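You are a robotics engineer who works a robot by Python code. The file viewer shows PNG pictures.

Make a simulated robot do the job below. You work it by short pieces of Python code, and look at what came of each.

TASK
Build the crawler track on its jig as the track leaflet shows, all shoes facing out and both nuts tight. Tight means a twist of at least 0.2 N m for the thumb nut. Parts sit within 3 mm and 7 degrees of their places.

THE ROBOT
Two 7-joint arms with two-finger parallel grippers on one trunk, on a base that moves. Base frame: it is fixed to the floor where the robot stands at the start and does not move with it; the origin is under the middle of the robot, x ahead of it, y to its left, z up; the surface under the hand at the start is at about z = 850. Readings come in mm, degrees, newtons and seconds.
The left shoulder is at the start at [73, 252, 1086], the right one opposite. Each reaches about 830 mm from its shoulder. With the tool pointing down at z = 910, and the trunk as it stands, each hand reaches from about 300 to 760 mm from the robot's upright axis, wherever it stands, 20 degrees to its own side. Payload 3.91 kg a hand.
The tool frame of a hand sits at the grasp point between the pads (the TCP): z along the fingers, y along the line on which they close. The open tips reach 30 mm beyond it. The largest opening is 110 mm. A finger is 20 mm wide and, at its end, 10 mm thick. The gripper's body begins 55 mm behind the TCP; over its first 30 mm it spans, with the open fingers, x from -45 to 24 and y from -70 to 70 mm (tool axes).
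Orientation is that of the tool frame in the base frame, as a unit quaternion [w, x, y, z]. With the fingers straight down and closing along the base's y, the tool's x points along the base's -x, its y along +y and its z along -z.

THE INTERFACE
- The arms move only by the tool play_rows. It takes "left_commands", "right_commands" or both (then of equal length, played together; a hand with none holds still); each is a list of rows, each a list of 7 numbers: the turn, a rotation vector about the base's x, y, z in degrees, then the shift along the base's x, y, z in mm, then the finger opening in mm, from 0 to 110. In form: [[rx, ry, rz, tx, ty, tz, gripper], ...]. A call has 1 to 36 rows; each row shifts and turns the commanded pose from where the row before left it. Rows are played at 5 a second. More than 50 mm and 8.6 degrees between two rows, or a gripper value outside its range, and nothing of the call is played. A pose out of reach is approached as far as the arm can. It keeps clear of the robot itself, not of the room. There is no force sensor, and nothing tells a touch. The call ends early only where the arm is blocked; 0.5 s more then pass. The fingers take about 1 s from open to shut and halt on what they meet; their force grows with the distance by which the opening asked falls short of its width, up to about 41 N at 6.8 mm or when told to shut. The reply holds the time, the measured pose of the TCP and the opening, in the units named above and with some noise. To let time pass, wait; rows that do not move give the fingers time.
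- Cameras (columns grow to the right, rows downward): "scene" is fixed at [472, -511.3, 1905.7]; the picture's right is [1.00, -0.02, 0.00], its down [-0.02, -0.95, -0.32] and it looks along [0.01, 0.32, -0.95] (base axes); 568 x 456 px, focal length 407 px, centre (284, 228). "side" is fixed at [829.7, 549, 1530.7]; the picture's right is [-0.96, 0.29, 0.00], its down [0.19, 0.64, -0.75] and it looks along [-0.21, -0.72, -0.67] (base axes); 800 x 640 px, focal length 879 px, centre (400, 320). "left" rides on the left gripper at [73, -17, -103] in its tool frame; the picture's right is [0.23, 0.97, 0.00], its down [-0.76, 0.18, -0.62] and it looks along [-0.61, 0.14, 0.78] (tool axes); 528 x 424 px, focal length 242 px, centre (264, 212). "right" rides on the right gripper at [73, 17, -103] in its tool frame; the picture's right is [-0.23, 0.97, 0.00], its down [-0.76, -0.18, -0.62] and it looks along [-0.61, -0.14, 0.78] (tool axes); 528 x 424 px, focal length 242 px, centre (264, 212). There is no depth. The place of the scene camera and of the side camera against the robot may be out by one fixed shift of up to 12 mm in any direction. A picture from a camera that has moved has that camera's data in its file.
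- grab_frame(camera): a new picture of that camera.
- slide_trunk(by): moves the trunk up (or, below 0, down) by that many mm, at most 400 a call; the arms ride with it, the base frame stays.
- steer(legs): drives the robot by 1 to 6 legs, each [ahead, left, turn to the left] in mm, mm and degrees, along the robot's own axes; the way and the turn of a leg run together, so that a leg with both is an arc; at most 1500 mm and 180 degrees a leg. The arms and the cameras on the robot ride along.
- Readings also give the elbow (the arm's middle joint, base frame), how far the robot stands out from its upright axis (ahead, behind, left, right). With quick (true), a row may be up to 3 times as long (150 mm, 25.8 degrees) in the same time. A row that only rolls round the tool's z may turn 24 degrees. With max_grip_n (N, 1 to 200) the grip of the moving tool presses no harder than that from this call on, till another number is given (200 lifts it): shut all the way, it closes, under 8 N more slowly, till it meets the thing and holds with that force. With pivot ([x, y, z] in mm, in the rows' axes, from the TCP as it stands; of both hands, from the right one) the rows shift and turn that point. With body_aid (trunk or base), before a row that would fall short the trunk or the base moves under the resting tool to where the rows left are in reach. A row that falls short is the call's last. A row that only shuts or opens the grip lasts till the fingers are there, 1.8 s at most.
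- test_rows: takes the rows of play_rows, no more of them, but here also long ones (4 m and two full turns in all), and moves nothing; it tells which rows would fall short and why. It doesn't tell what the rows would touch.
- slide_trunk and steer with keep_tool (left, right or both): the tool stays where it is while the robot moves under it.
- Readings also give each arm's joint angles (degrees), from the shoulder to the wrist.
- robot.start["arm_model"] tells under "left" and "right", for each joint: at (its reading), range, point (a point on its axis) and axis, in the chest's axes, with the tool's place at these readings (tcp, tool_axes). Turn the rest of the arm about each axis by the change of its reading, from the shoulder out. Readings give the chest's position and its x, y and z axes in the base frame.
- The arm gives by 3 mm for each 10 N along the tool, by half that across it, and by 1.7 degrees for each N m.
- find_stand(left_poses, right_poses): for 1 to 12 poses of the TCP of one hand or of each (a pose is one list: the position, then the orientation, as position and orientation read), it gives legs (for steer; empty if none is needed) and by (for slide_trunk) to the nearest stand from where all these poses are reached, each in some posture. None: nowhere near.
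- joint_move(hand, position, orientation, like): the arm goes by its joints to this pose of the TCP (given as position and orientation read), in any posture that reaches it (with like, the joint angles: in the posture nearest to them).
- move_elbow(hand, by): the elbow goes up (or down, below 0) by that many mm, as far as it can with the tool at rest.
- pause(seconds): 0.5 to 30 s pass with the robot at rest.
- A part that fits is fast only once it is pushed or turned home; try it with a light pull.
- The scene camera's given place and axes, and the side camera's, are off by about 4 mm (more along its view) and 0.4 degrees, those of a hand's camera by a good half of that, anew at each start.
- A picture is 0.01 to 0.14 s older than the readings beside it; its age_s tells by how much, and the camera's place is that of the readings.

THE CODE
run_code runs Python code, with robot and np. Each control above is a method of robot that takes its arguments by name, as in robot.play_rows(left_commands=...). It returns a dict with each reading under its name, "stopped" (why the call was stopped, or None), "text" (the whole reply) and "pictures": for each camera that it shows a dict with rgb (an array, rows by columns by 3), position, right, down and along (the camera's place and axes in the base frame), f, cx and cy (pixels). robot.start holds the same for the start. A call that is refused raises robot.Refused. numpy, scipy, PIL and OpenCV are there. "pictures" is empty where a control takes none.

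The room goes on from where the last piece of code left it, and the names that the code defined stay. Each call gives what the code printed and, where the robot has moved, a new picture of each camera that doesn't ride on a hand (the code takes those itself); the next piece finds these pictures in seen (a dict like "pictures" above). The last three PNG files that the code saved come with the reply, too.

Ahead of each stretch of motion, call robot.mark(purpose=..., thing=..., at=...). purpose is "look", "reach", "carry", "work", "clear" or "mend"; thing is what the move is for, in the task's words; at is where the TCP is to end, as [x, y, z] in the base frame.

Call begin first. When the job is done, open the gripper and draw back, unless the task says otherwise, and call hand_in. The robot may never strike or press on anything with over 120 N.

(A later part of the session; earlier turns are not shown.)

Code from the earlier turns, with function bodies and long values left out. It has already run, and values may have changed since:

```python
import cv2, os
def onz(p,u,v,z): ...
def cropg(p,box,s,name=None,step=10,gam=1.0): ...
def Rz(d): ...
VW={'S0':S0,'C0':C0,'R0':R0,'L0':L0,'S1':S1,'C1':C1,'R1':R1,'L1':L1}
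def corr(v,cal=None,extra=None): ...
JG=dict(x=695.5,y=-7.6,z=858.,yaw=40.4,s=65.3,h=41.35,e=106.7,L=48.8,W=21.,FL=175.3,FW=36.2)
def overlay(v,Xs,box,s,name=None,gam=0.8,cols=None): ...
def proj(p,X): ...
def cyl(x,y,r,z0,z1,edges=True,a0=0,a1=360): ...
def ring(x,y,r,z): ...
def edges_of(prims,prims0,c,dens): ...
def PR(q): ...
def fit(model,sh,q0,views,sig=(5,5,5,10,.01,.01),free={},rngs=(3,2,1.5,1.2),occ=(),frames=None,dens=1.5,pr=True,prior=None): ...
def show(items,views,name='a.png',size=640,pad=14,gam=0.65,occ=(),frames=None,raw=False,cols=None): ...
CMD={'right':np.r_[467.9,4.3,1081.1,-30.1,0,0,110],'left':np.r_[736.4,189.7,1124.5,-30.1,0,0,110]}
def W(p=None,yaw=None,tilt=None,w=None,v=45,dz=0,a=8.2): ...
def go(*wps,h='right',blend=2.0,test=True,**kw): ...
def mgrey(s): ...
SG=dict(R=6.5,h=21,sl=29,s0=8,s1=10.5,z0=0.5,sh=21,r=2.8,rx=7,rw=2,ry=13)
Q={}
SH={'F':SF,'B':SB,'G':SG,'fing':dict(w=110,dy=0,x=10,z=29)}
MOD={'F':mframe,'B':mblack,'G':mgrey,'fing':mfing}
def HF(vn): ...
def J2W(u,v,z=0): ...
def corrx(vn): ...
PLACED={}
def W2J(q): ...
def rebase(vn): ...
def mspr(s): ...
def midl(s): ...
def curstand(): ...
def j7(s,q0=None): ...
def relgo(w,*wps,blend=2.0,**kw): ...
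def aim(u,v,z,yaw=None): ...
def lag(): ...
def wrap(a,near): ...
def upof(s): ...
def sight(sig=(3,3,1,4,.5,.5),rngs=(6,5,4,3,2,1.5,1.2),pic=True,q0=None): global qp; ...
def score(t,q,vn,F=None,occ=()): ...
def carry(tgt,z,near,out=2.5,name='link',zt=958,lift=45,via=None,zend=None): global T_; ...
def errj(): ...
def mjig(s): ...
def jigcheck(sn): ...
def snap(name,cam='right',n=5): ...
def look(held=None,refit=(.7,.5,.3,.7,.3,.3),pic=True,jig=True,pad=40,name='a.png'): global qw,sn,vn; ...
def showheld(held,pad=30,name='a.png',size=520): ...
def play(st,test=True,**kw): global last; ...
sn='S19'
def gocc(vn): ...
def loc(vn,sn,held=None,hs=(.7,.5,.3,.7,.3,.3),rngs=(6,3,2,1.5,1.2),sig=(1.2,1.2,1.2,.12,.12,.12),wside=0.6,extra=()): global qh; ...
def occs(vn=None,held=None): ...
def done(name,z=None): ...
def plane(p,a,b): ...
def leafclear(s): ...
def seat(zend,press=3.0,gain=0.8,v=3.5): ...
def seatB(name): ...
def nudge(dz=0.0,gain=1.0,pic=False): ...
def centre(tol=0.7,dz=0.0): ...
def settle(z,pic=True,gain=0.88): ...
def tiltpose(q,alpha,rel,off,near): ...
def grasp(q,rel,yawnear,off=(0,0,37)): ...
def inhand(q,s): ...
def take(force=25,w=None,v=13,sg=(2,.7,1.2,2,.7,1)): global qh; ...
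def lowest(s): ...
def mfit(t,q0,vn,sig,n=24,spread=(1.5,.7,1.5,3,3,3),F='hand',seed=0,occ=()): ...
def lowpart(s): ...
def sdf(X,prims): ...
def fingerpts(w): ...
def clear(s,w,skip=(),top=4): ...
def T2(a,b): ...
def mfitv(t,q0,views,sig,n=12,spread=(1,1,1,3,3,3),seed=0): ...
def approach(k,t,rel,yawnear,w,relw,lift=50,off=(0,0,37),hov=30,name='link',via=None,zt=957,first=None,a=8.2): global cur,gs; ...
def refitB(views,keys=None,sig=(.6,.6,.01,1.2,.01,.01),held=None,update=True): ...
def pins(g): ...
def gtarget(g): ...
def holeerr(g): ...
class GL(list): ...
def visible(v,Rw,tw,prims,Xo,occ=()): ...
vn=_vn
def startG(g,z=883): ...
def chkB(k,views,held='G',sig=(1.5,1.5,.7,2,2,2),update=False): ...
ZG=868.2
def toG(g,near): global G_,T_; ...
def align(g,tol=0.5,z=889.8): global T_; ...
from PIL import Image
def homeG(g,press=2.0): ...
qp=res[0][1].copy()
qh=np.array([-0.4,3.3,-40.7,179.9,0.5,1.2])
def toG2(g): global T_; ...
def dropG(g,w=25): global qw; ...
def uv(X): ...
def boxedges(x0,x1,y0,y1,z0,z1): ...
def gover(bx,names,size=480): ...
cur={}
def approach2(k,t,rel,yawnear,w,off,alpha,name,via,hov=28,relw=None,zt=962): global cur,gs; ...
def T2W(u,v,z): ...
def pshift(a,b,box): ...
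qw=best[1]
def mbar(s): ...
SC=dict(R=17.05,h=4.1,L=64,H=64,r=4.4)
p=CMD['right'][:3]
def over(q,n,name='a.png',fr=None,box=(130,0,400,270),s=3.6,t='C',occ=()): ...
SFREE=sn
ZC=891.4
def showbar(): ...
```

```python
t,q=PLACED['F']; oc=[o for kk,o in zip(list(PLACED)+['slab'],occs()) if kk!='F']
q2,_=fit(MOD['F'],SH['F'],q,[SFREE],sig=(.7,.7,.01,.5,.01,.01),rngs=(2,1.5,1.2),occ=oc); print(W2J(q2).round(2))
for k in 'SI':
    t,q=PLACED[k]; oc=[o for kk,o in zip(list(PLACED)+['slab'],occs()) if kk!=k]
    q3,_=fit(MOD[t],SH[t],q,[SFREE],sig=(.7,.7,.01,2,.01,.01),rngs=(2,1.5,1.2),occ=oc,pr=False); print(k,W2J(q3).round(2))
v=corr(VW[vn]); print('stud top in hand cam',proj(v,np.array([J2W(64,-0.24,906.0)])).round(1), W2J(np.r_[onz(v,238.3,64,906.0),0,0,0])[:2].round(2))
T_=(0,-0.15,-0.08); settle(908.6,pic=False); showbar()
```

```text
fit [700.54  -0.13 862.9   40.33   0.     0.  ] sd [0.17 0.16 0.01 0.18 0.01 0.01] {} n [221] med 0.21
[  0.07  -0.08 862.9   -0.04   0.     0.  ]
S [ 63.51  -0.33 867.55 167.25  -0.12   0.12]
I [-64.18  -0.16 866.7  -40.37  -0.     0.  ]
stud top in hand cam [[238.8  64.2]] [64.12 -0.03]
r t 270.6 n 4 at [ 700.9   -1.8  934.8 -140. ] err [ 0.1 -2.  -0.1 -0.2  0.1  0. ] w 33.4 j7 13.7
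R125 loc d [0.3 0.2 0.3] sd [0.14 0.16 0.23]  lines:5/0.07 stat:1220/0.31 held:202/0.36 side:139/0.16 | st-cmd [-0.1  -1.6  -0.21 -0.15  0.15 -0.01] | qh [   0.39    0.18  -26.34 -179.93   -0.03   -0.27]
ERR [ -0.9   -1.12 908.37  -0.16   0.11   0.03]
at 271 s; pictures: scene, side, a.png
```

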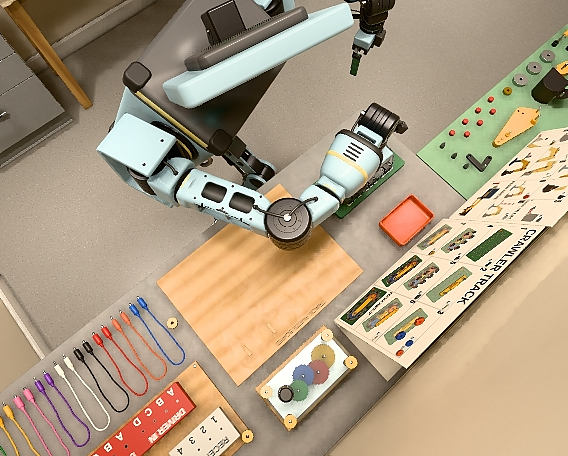

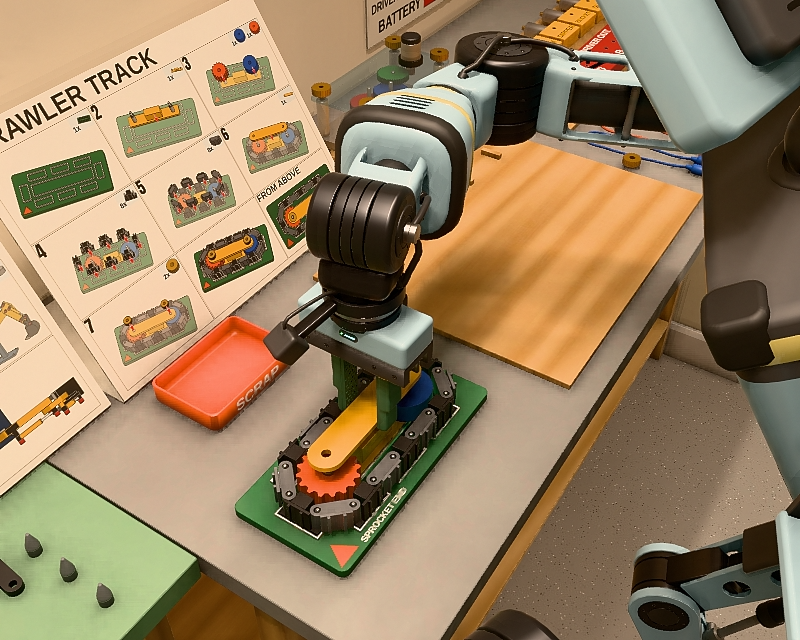

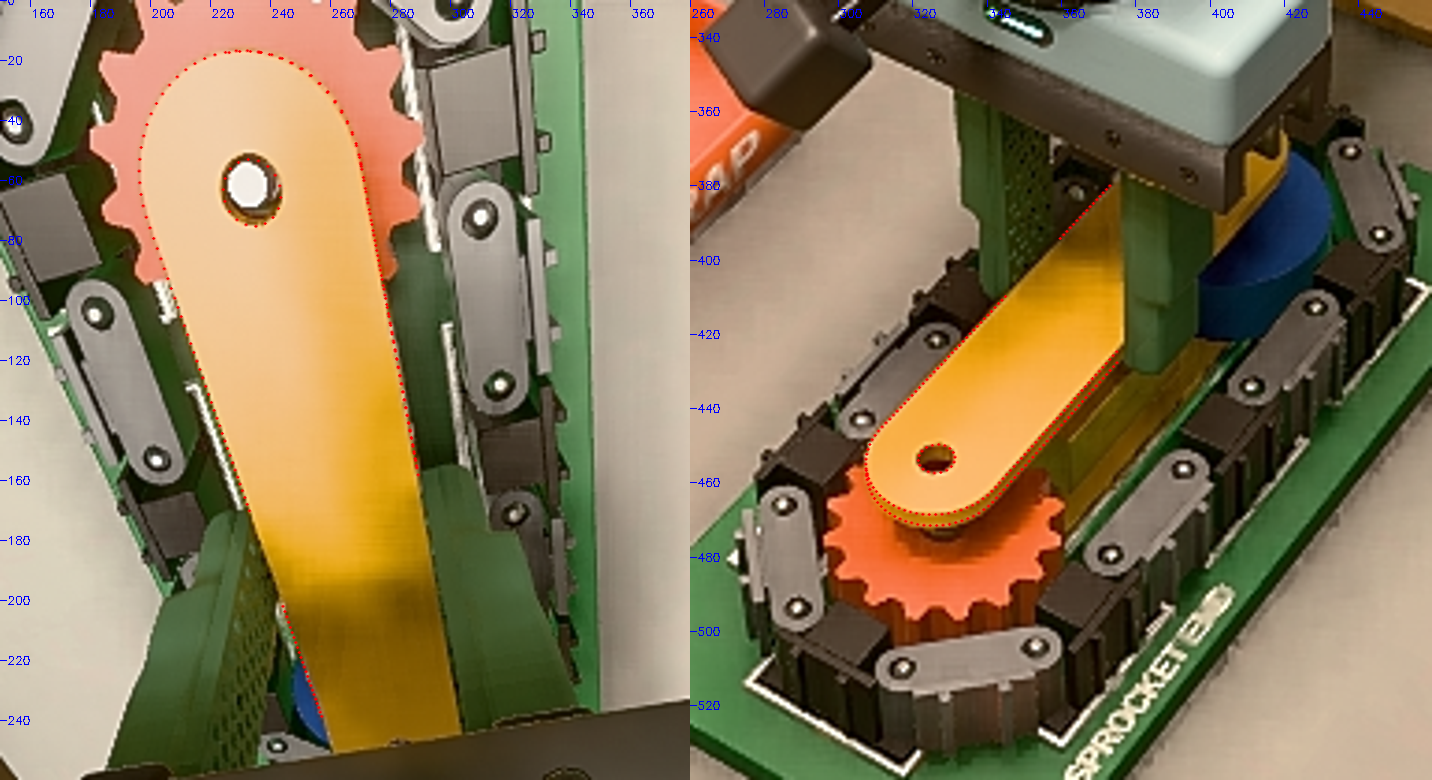

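```python
nudge(0.8,0.65); showbar()
```

```text
r t 271.1 n 2 at [ 700.4    0.2  935.2 -139.9] err [-0.2  0.6  1.  -0.   0.  -0.2] w 33.4 j7 13.8
R126 loc d [ 0.1 -0.4  0.4] sd [0.14 0.16 0.24]  lines:5/0.11 stat:1239/0.36 held:200/0.30 side:139/0.23 | st-cmd [ 0.2  -0.07  0.79 -0.09  0.03 -0.11] | qh [   0.38    0.11  -26.35 -179.91   -0.01   -0.31]
ERR [ -0.14  -0.49 908.63  -0.12   0.09  -0.05]
at 271 s; pictures: scene, side, a.png
```

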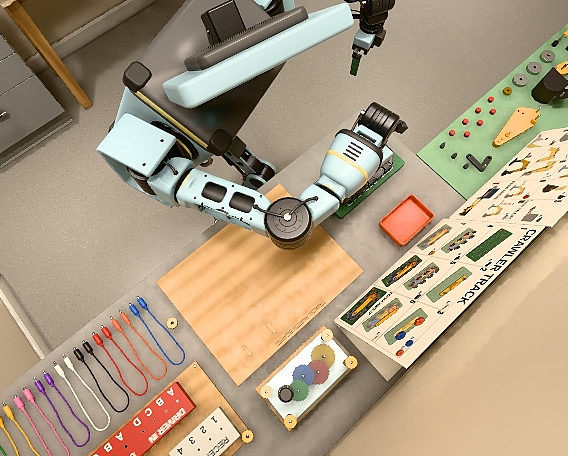

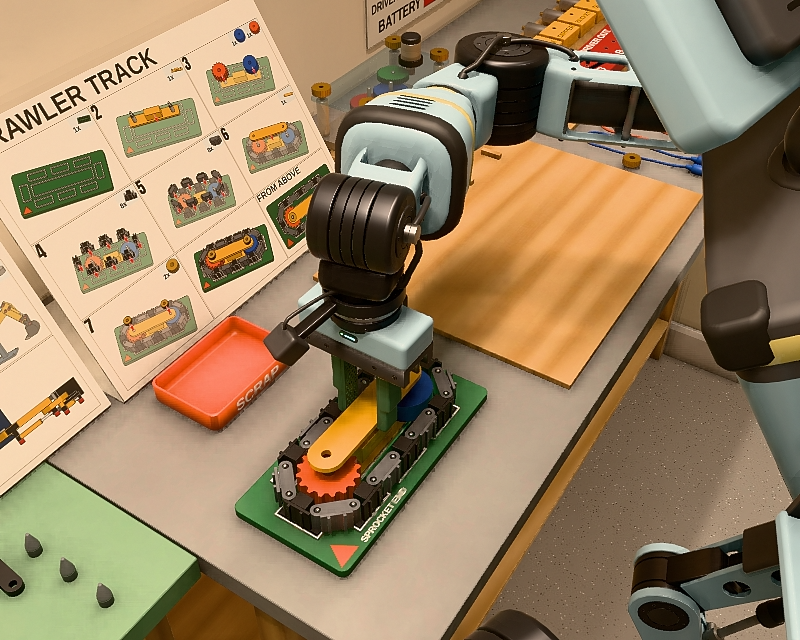

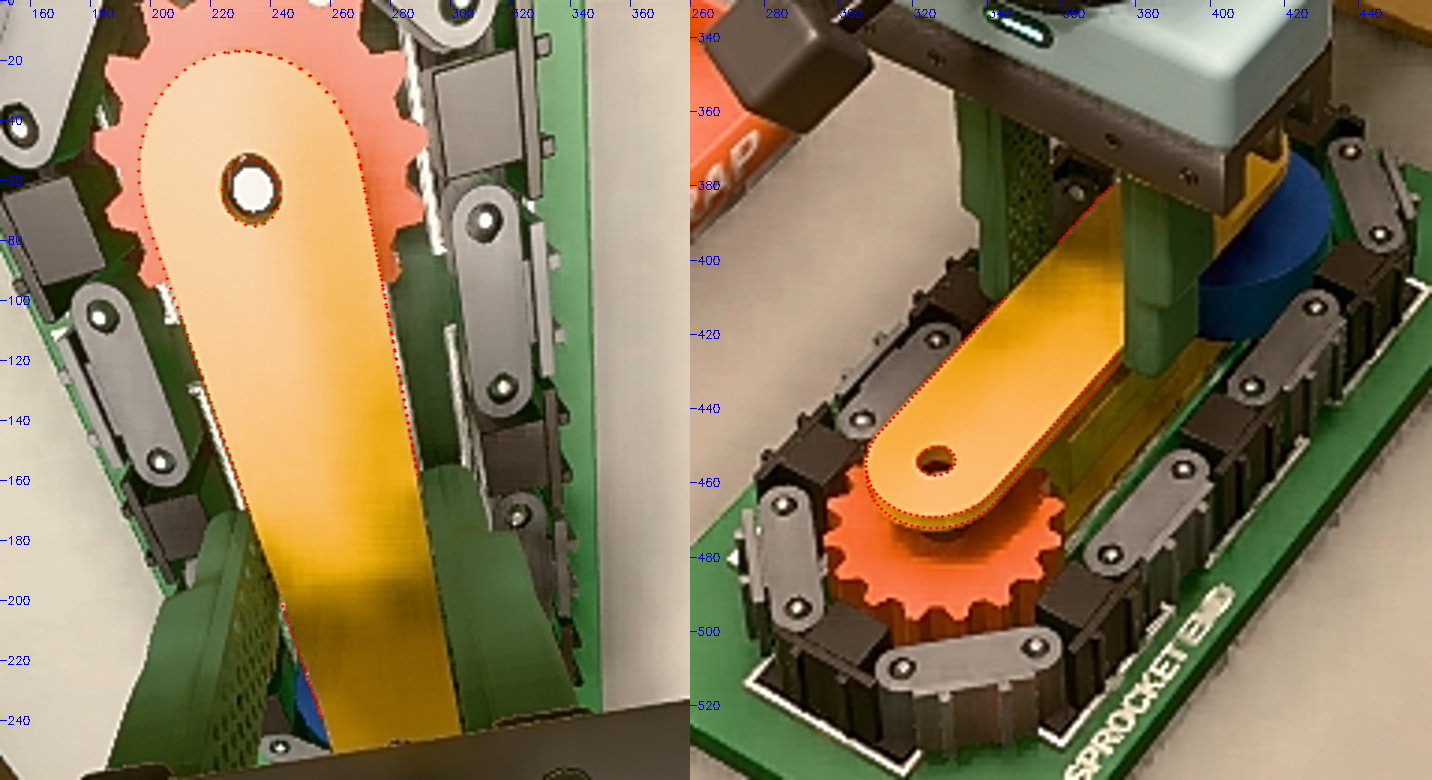

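```python
rebase(vn); s=aim(*T_[:2],qw[2],T_[2]); s=CMD['right'][:6]+0.4*(s-CMD['right'][:6]); s[4:6]=CMD['right'][4:6]
go(W(s[:3]-[0,0,qw[2]-901.5],s[3],s[4:6],v=2.5),blend=1); look('C',refit=(.6,.4,1,.5,1,2),pic=False); print('ERR',errj().round(2)); showbar()
```

```text
r t 272.3 n 4 at [ 698.8    0.3  927.  -140. ] err [-2.   0.6 -0.8 -0.1 -0.1  0. ] w 33.4 j7 13.9
R127 loc d [ 1.4 -0.2  0.2] sd [0.14 0.15 0.25]  lines:5/0.08 stat:1201/0.33 held:201/0.22 side:135/0.29 | st-cmd [ 0.02  0.5  -0.38 -0.15 -0.04  0.03] | qh [   0.42    0.13  -26.39 -179.85   -0.07   -0.65]
ERR [  0.21   0.05 901.08  -0.16  -0.12   0.28]
at 272 s; pictures: scene, side, a.png
```

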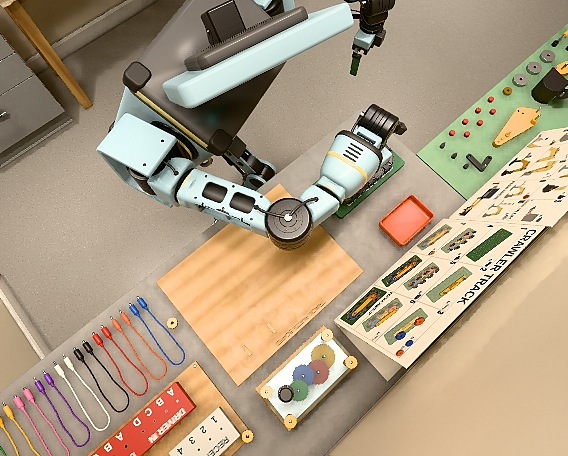

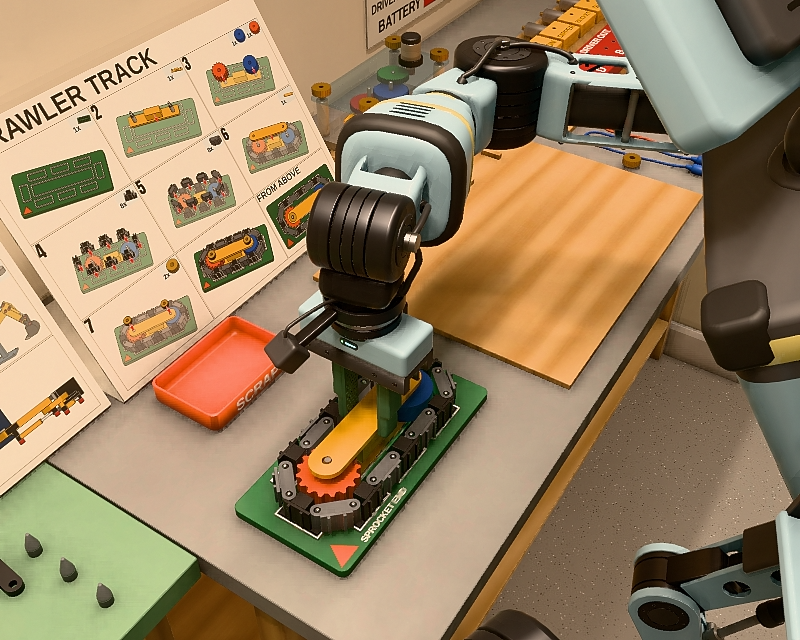

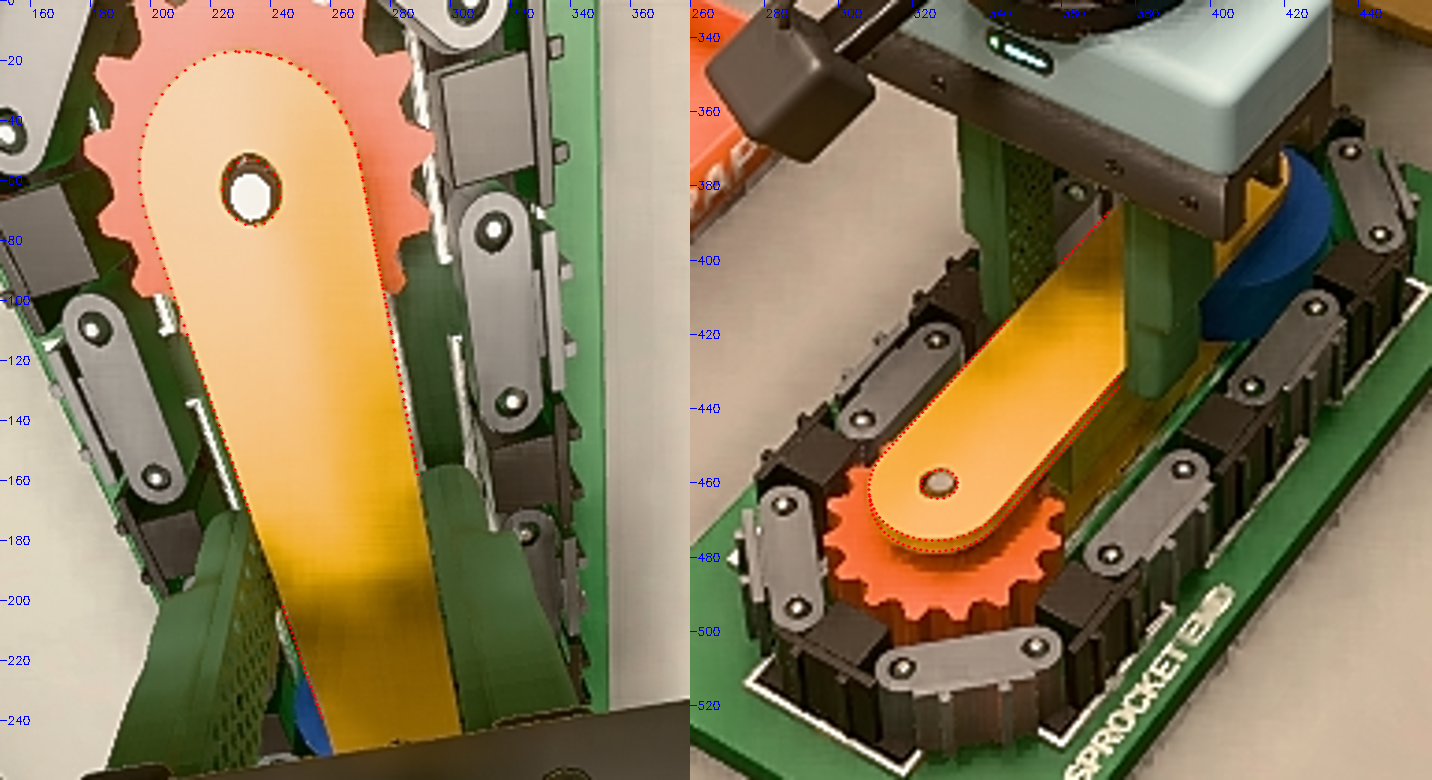

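```python
rebase(vn); s=CMD['right'][:6].copy()
go(W(s[:3]-[0,0,qw[2]-894],v=4),W(s[:3]-[0,0,qw[2]-(ZC-1.2)],v=2),blend=1); look('C',refit=(.6,.4,1,.5,1,1),pic=False); print('ERR',errj().round(2)); showbar(); print(clear(VW[vn]['st'],39))
```

```text
r t 273.6 n 5 at [ 698.7   -0.6  919.2 -140. ] err [-2.1 -0.8  2.6  0.   0.  -0.1] w 33.4 j7 13.9
R128 loc d [1.  0.5 0.3] sd [0.13 0.14 0.21]  lines:14/0.08 stat:1163/0.35 held:195/0.19 side:129/0.27 | st-cmd [-0.1   0.03  3.04  0.02  0.05 -0.12] | qh [   0.47    0.08  -26.27 -179.88   -0.03   -1.2 ]
ERR [  0.16   0.17 893.36  -0.17  -0.46   0.55]
[('bN2', 2.6), ('bF2', 2.9), ('gFS', 4.8), ('gNS', 5.3)]
at 274 s; pictures: scene, side, a.png
```

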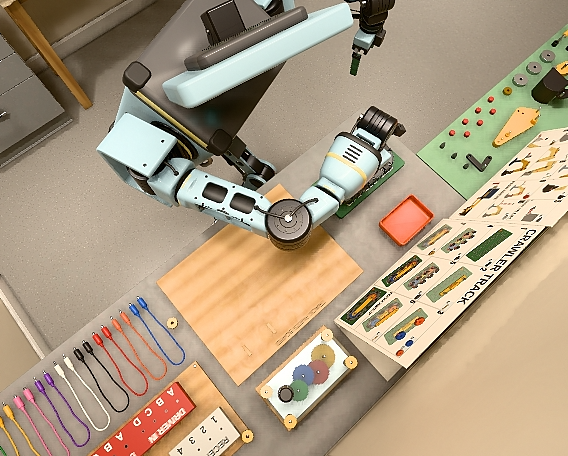

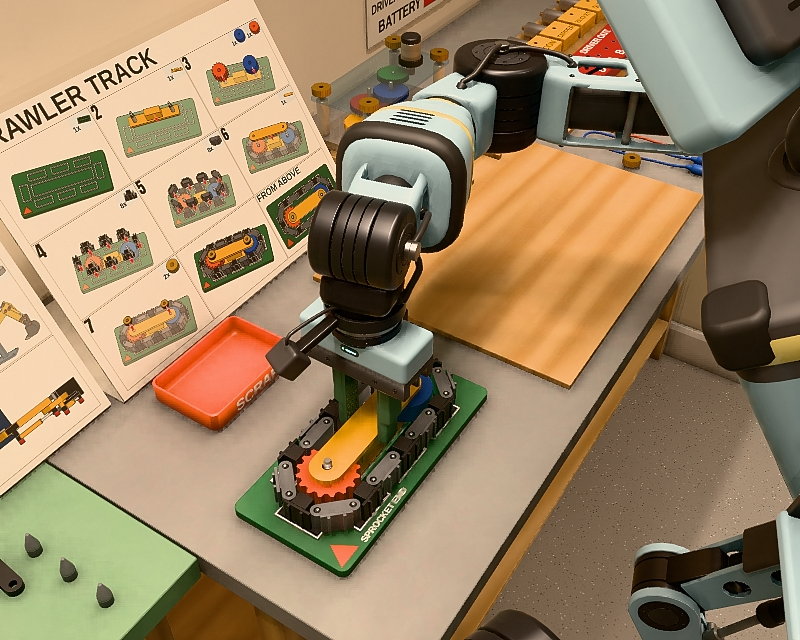

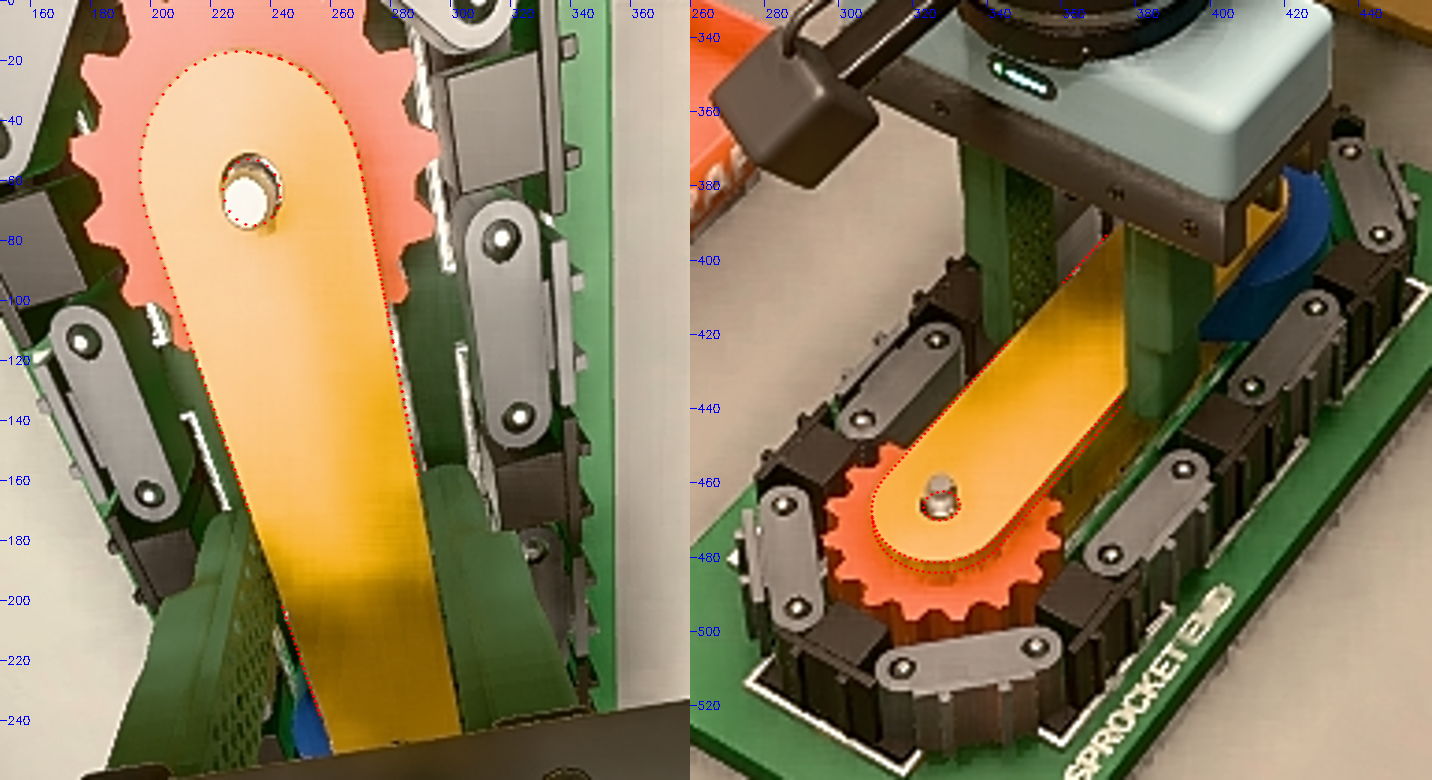

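```python
ims=[]
for n,ax in(('R112',64),('R106',-64),('R113',64),('R107',-64),('R88',64),(SFREE,64)):
    v=corr(VW[n]); c=J2W(ax,-0.15,893); a=np.radians(np.arange(0,360,15))
    rings=[np.c_[c[0]+r*np.cos(a),c[1]+r*np.sin(a),np.full_like(a,z)] for r,z in((5.8,893.0),(3.2,906.5))]
    cc=proj(v,(c+[0,0,5])[None])[0]; h=26 if n[0]=='R' else 14; b=(int(cc[0])-h,int(cc[1])-h,int(cc[0])+h,int(cc[1])+h)
    ims.append(np.vstack([cv2.resize(overlay(v,[],b,10,gam=.8),(260*2,260*2)),cv2.resize(overlay(v,rings,b,10,gam=.8),(520,520))]))
Image.fromarray(np.hstack(ims[:3])).save('a.png'); Image.fromarray(np.hstack(ims[3:])).save('b.png')
```

```text
at 274 s; pictures: a.png, b.png
```

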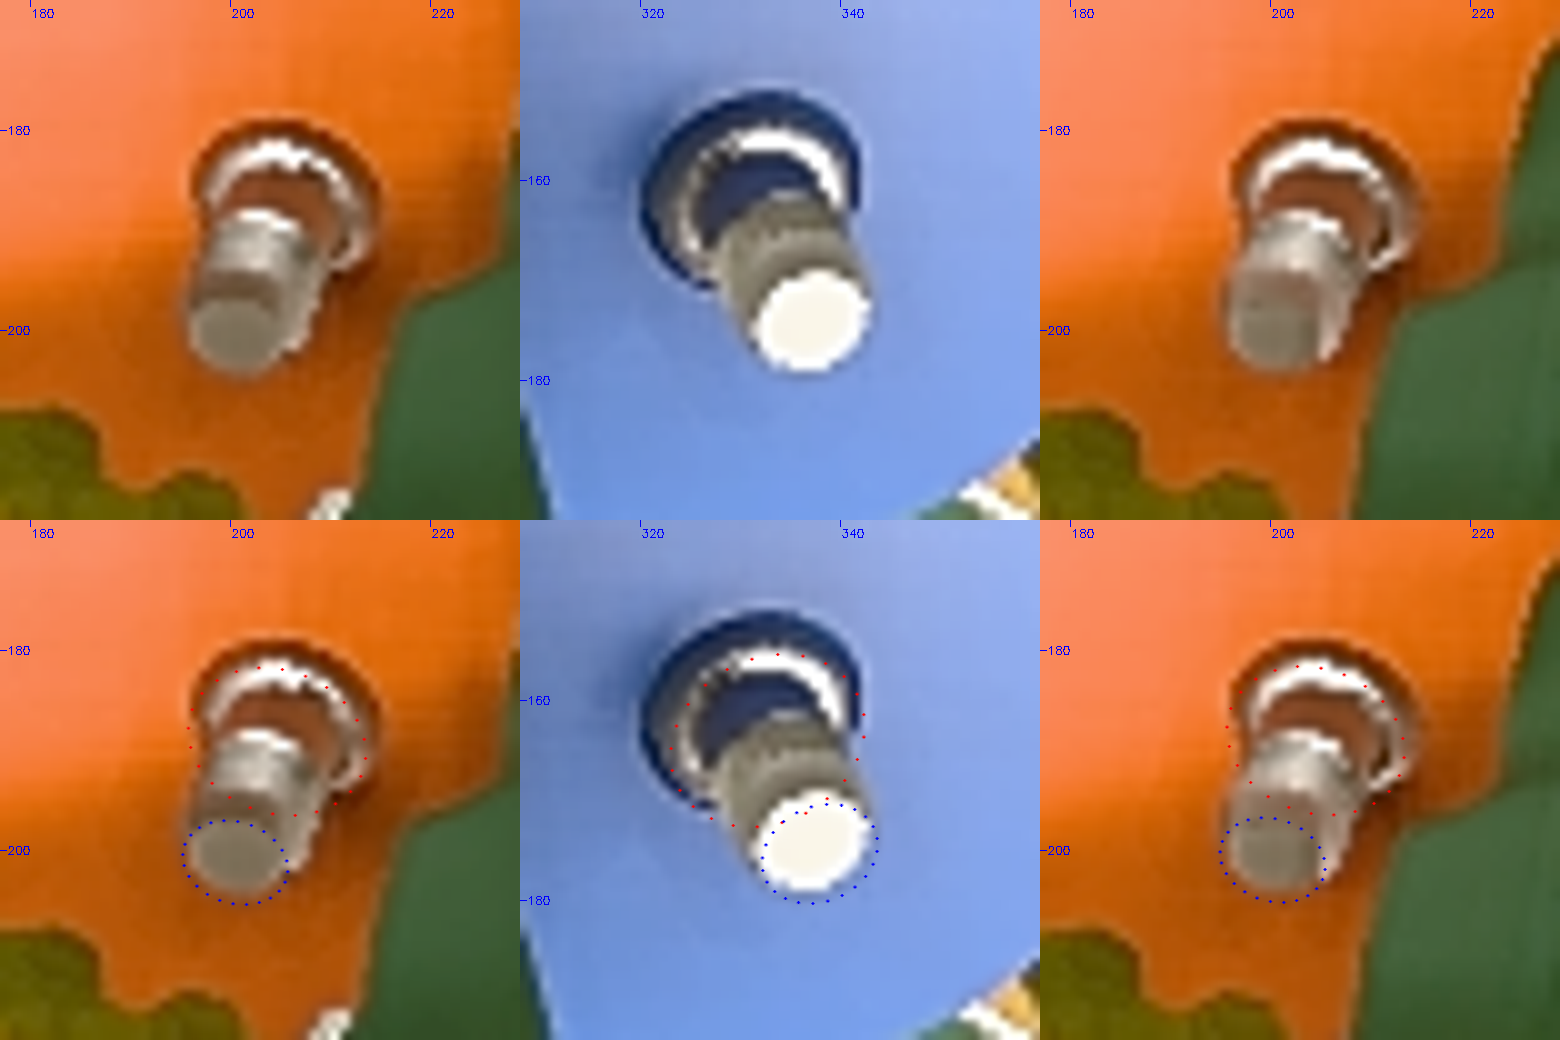

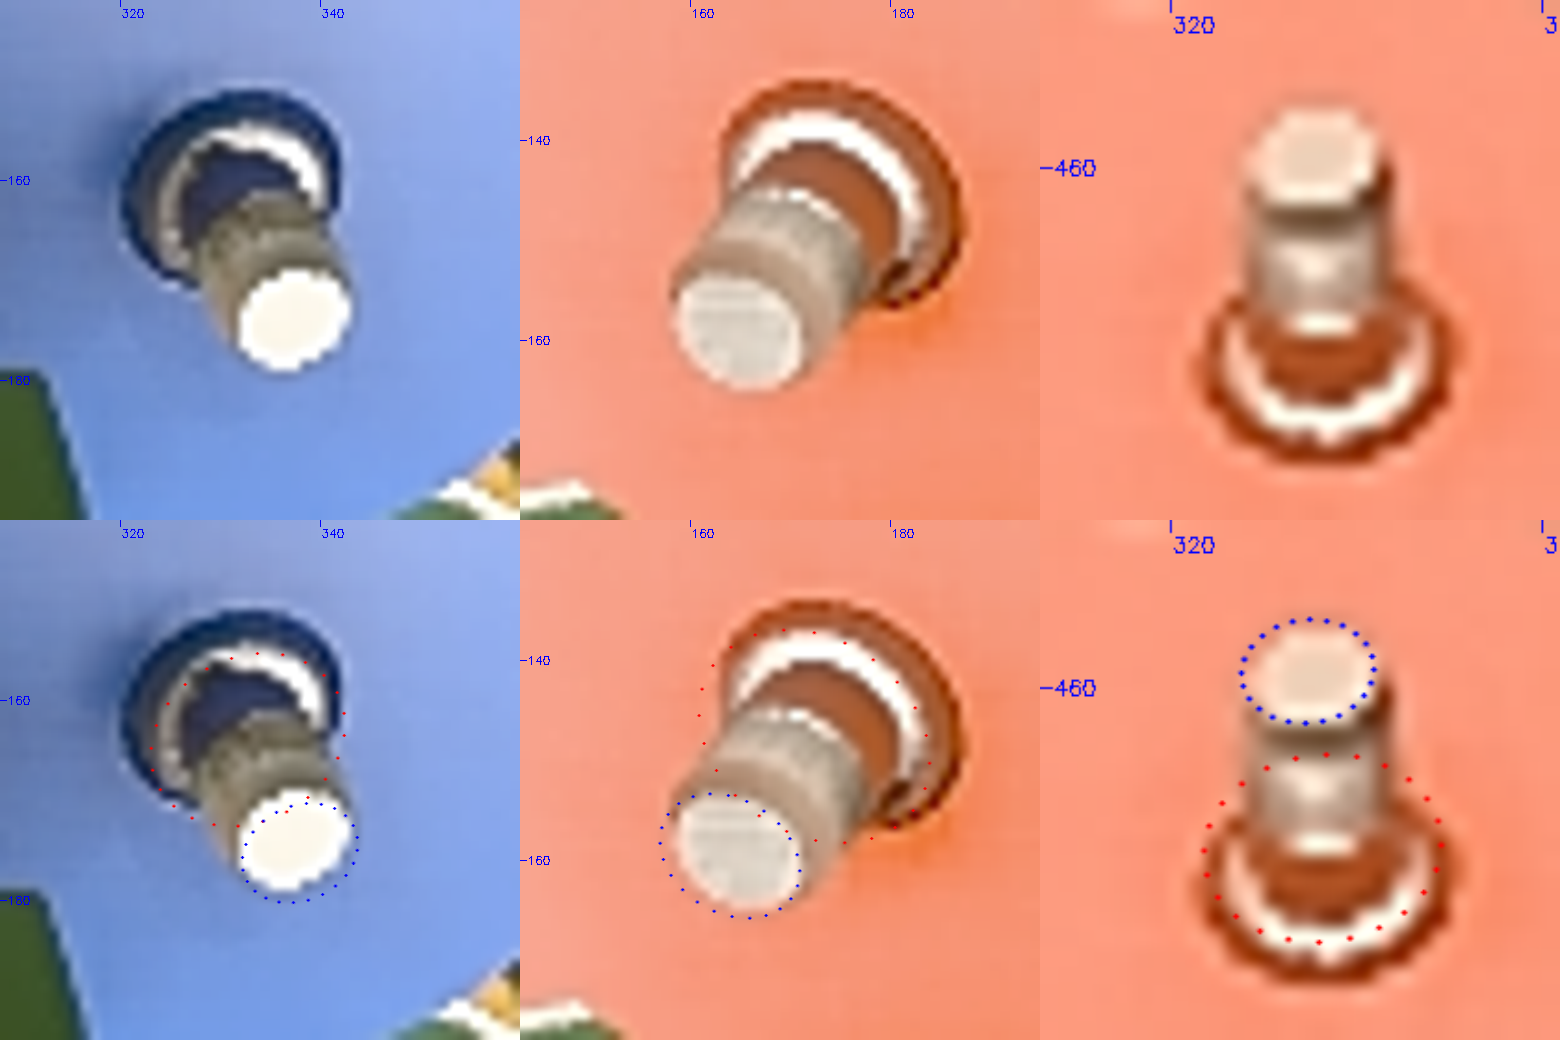

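```python
ZC=893.0
PLACED['C']=('C',np.r_[J2W(0.1,0,ZC),JG['yaw']-0.1,0,0])
SH['F']=dict(SH['F'],r2=3.6,h2=42.3)
def mnut(s): return [cyl(0,0,s['R'],0,s['h']),ring(0,0,s['r'],s['h'])]
SN_=dict(R=13.3,h=12.6,r=4.2)
q=np.array([200.8,-406,850.8,0,0,0])
qs,SN_=fit(mnut,SN_,q,['S109','Cz'],sig=(2,2,.3,.01,.01,.01),free=dict(R=1,h=1,r=1),rngs=(2,1.5,1.2))
for n in('R108','R109','R89','R90'):
    qq,s_=fit(mnut,SN_,qs,[n],sig=(2,2,.7,.01,.01,.01),free=dict(R=.5,h=.5,r=.7),rngs=(4,3,2,1.5,1.2))
    if n=='R109': q9,s9=qq,s_
show([(mnut,s9,q9)],['R109'],raw=True,pad=8,size=640)
show([(mnut,SN_,qs)],['S109','Cz'],'b.png',raw=True,pad=6,size=380,cols=4)
```

```text
fit [ 199.9  -406.25  850.74    0.      0.     -0.  ] sd [0.42 0.48 0.28 0.01 0.01 0.01] {'R': 12.82, 'h': 11.59, 'r': 3.89} n [77, 78] med 0.2
fit [ 200.11 -407.05  850.79    0.      0.     -0.  ] sd [0.36 0.53 0.67 0.01 0.01 0.01] {'R': 12.79, 'h': 11.59, 'r': 4.27} n [104] med 0.29
fit [ 200.88 -407.49  850.81    0.      0.     -0.  ] sd [0.39 0.58 0.66 0.01 0.01 0.01] {'R': 12.91, 'h': 11.59, 'r': 4.3} n [106] med 0.35
fit [ 199.97 -404.54  850.93    0.     -0.     -0.  ] sd [0.23 0.68 0.66 0.01 0.01 0.01] {'R': 12.85, 'h': 11.66, 'r': 4.19} n [103] med 0.27
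fit [ 200.65 -404.82  850.9     0.     -0.     -0.  ] sd [0.16 0.64 0.67 0.01 0.01 0.01] {'R': 12.83, 'h': 11.62, 'r': 4.23} n [105] med 0.34
at 274 s; pictures: a.png, b.png
```

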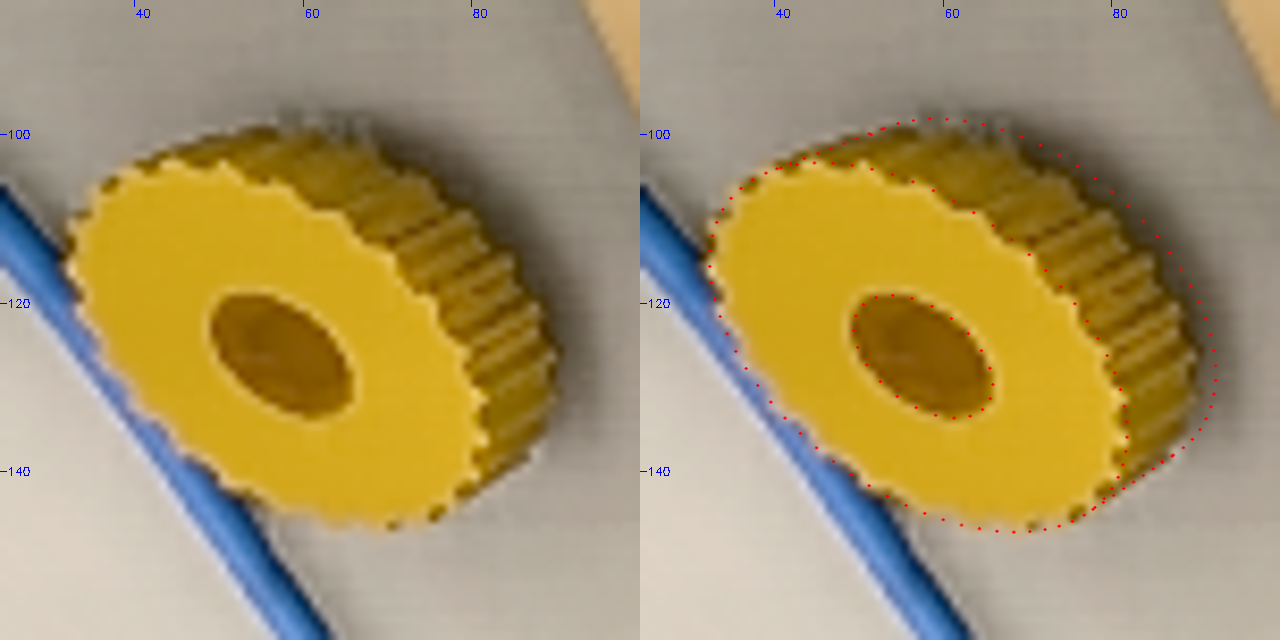

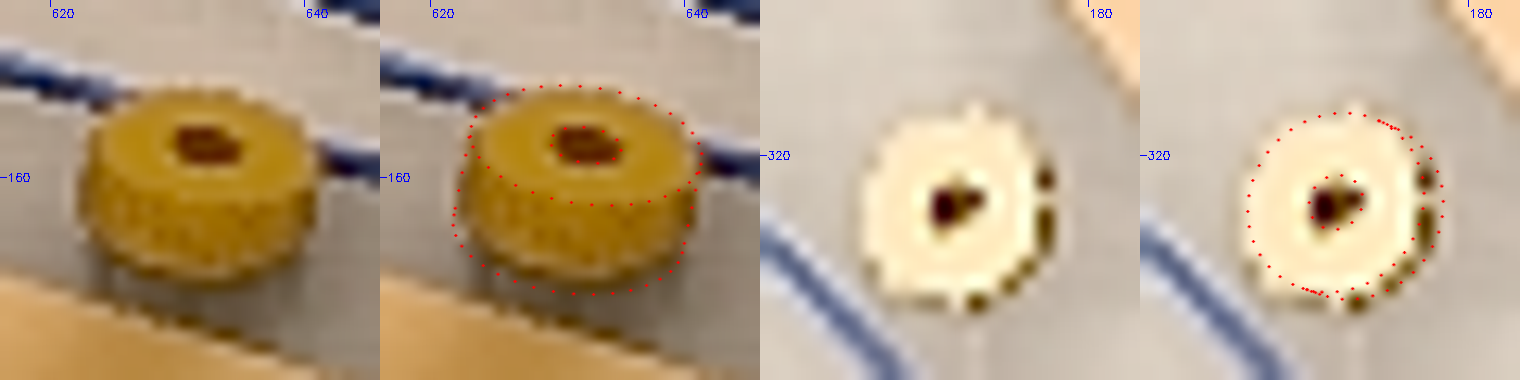

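```python
def mnut(s): return [cyl(0,0,s['R'],s['z0'],s['h']),ring(0,0,s['r'],s['h'])]
SN_=dict(R=12.8,h=11.7,r=4.25,z0=3.0)
for n,q in(('R109',q9),('R90',np.array([200.65,-404.8,850.9,0,0,0])),('R108',np.array([200.1,-407,850.8,0,0,0]))):
    qq,s_=fit(mnut,SN_,q,[n],sig=(2,2,.3,.01,.01,.01),free=dict(R=.5,h=.3,r=.7,z0=1),rngs=(1.5,1.2,1))
qs,s_=fit(mnut,SN_,qs,['S109','Cz'],sig=(2,2,.2,.01,.01,.01),free=dict(h=1,z0=1),rngs=(1.2,1))
MOD['N']=mnut; SH['N']=SN_
Q['N1']=np.array([200.2,-406,850.8,40.4,0,0]); Q['N2']=np.array([392.8,-666,859.5,40.4,0,0])
approach2('N1','N',180,-139.6,36,(0,0,32.2),0,'thumb nut',lambda gs:[W(dz=42,v=18),W(np.r_[gs[:2]+[22,12],955],gs[3],w=36)],hov=24,relw=39)
sight(sig=(3,3,1.2,.01,.3,.3)); print(qp.round(2)); SBAR=sn
```

```text
fit [ 200.85 -407.46  850.82    0.      0.     -0.  ] sd [0.22 0.33 0.3  0.01 0.01 0.01] {'R': 12.95, 'h': 11.67, 'r': 4.36, 'z0': 3.35} n [104] med 0.19
fit [ 200.63 -404.79  850.9     0.     -0.     -0.  ] sd [0.13 0.38 0.3  0.01 0.01 0.01] {'R': 12.86, 'h': 11.68, 'r': 4.26, 'z0': 3.19} n [107] med 0.26
fit [ 200.12 -406.89  850.8     0.      0.     -0.  ] sd [0.21 0.3  0.3  0.01 0.01 0.01] {'R': 12.9, 'h': 11.7, 'r': 4.29, 'z0': 3.06} n [104] med 0.24
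fit [ 200.05 -406.41  850.72    0.      0.     -0.  ] sd [0.45 0.54 0.2  0.01 0.01 0.01] {'h': 11.44, 'z0': 2.84} n [71, 70] med 0.2
IK (array([ 90, 122, -75, 131, -85,  71, -60]), np.float64(0.0), array([ -64., -281., 1171.])) [ 200.2 -406.   883.  -139.6    0.     0. ]
r t 278.6 n 22 at [ 198.  -405.   906.9 -139.5] err [-2.2  1.  -0.1  0.1  0.3 -0. ] w 36.6 j7 -59.7
fit [ 199.01 -406.25  850.98   40.4    -0.      0.  ] sd [0.4  0.24 0.86 0.01 0.3  0.3 ] {} n [105] med 0.26
  moved by [-1.19 -0.25  0.18 -0.   -0.    0.  ] score 0.55
[ 199.01 -406.25  850.98   40.4    -0.      0.  ]
at 279 s; pictures: scene, side, a.png
```

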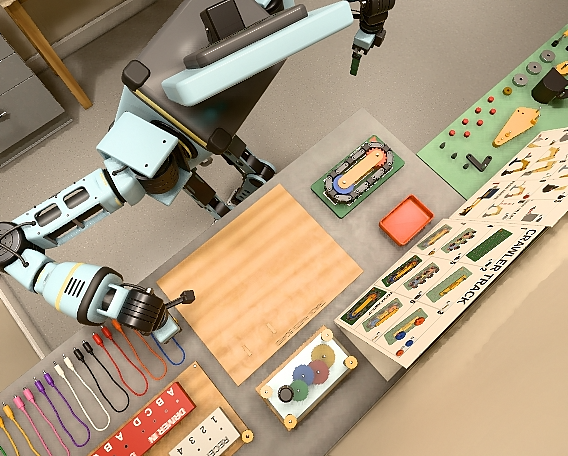

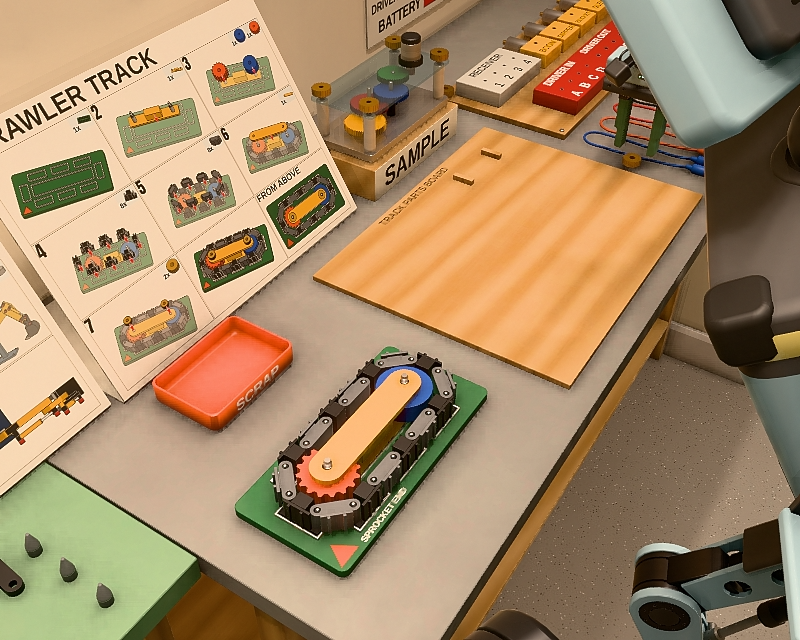

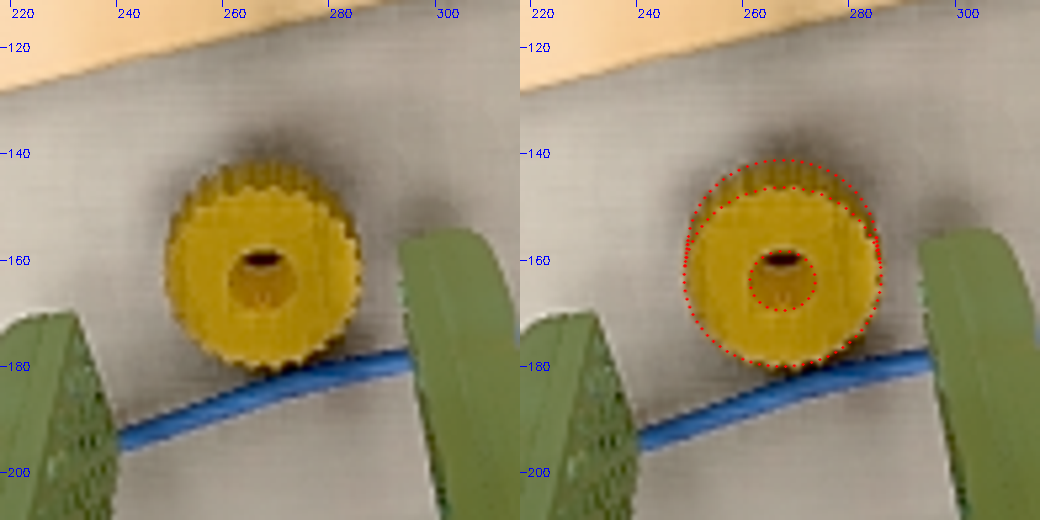

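```python
SN_.update(R=12.88,h=11.6,r=4.28,z0=3.0)
def downN(zb):
    global qn
    rebase(vn); q=qp.copy(); q[4:6]=0; g=grasp(q,cur['rel'],CMD['right'][3],cur['off'])
    go(W(g[:3]+[0,0,14],g[3],g[4:6],v=10),W(g[:3],v=9)); seeN(zb)
def seeN(zb):
    global qn
    look(jig=False); q,_=fit(mnut,SN_,np.r_[qp[:2],zb,qp[3],0,0],[vn],sig=(2,2,.8,.01,.01,.01),rngs=(4,3,2,1.5,1.2)); qn=inhand(q,VW[vn]['st']); print('in hand',qn.round(2)); seeN.q=q
    show([(mnut,SN_,q)],[vn],raw=True,pad=25,size=520)
downN(850.8)
q,_=fit(mbar,SC,PLACED['C'][1],[SBAR],sig=(.7,.7,1,.5,.5,.5),rngs=(2,1.5,1.2),occ=[(*PR(PLACED['F'][1]),MOD['F'](SH['F']))]); print(W2J(q).round(2))
```

```text
r t 279.9 n 5 at [ 201.  -409.2  882.7 -139.6] err [ 2.  -2.9 -0.5 -0.  -0.4 -0. ] w 36.6 j7 -59.2
fit [ 199.21 -407.6   850.94   40.4    -0.      0.  ] sd [0.36 0.22 0.62 0.01 0.01 0.01] {} n [103] med 0.27
in hand [  0.75  -1.45 -31.46 179.97  -0.27   0.18]
fit [700.94   0.02 892.75  40.15  -0.01  -0.13] sd [0.18 0.52 0.62 0.14 0.31 0.29] {} n [250] med 0.15
[  0.47  -0.22 892.75  -0.22  -0.01  -0.13]
at 280 s; pictures: scene, side, a.png
```

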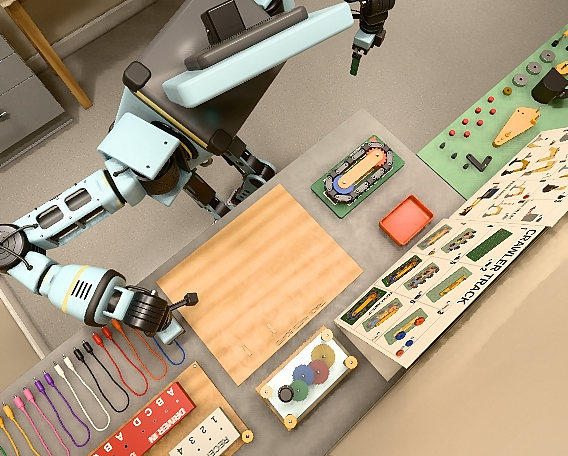

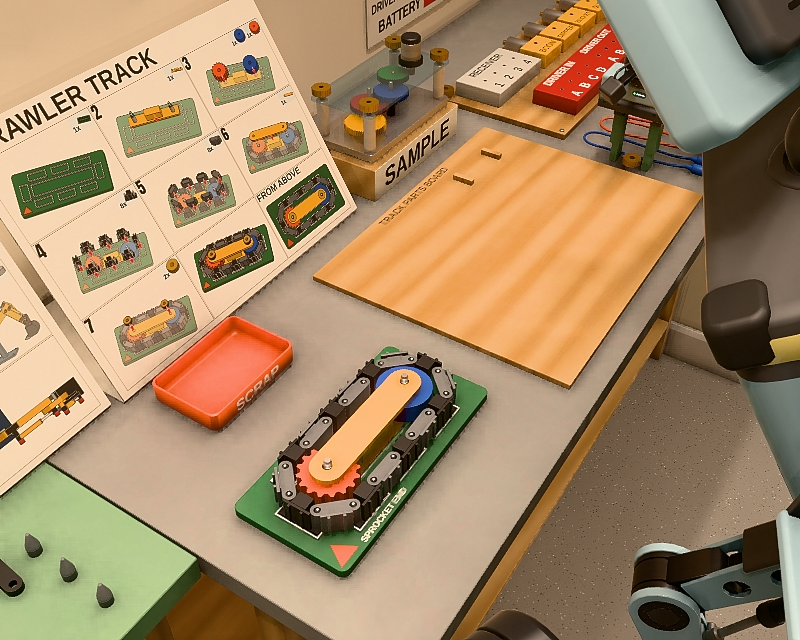

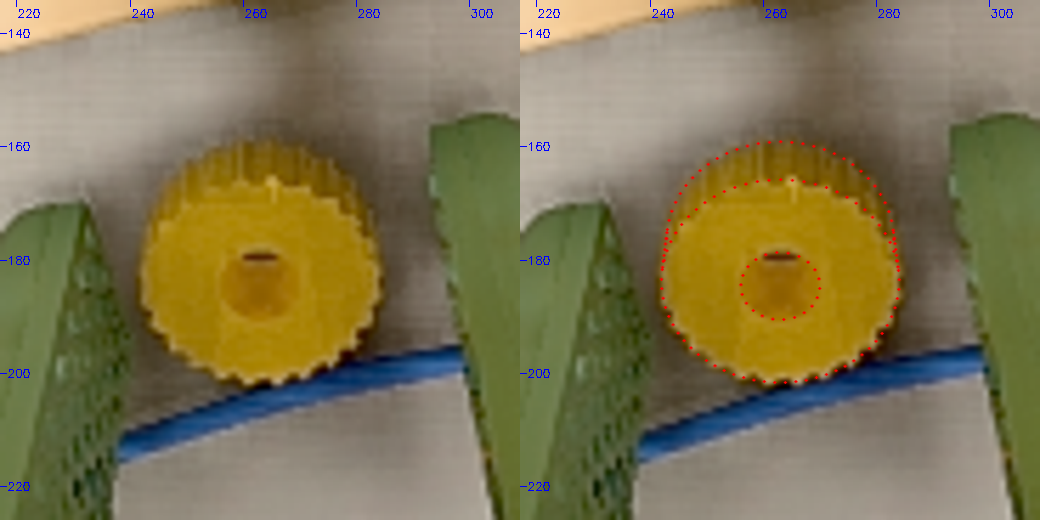

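```python
rebase(vn); s=CMD['right'].copy(); s[:3]+=Rz(s[3])@[0.55,-0.9,0.6]; s[6]=32; s2=s.copy(); s2[6]=0
play({'right':np.array([s,s2])},test=False,max_grip_n=25)
look(jig=False); qh,_=fit(mnut,SN_,np.array([0,0,-32,180,0,0.]),[vn],frames=[HF(vn)],sig=(1.5,.5,1,.01,.7,.7),rngs=(3,2,1.5,1.2))
show([(mnut,SN_,qh)],[vn],'h.png',frames=[HF(vn)],raw=True,pad=20,size=520)
```

```text
r t 280.7 n 2 at [ 199.6 -407.3  882.  -139.6] err [-0.1  0.4 -1.  -0.  -0.   0. ] w 24.6 j7 -59.4
fit [  0.18  -0.06 -31.89 180.    -0.01   0.  ] sd [0.48 0.25 0.75 0.01 0.67 0.64] {} n [71] med 0.34
at 281 s; pictures: scene, side, h.png
```

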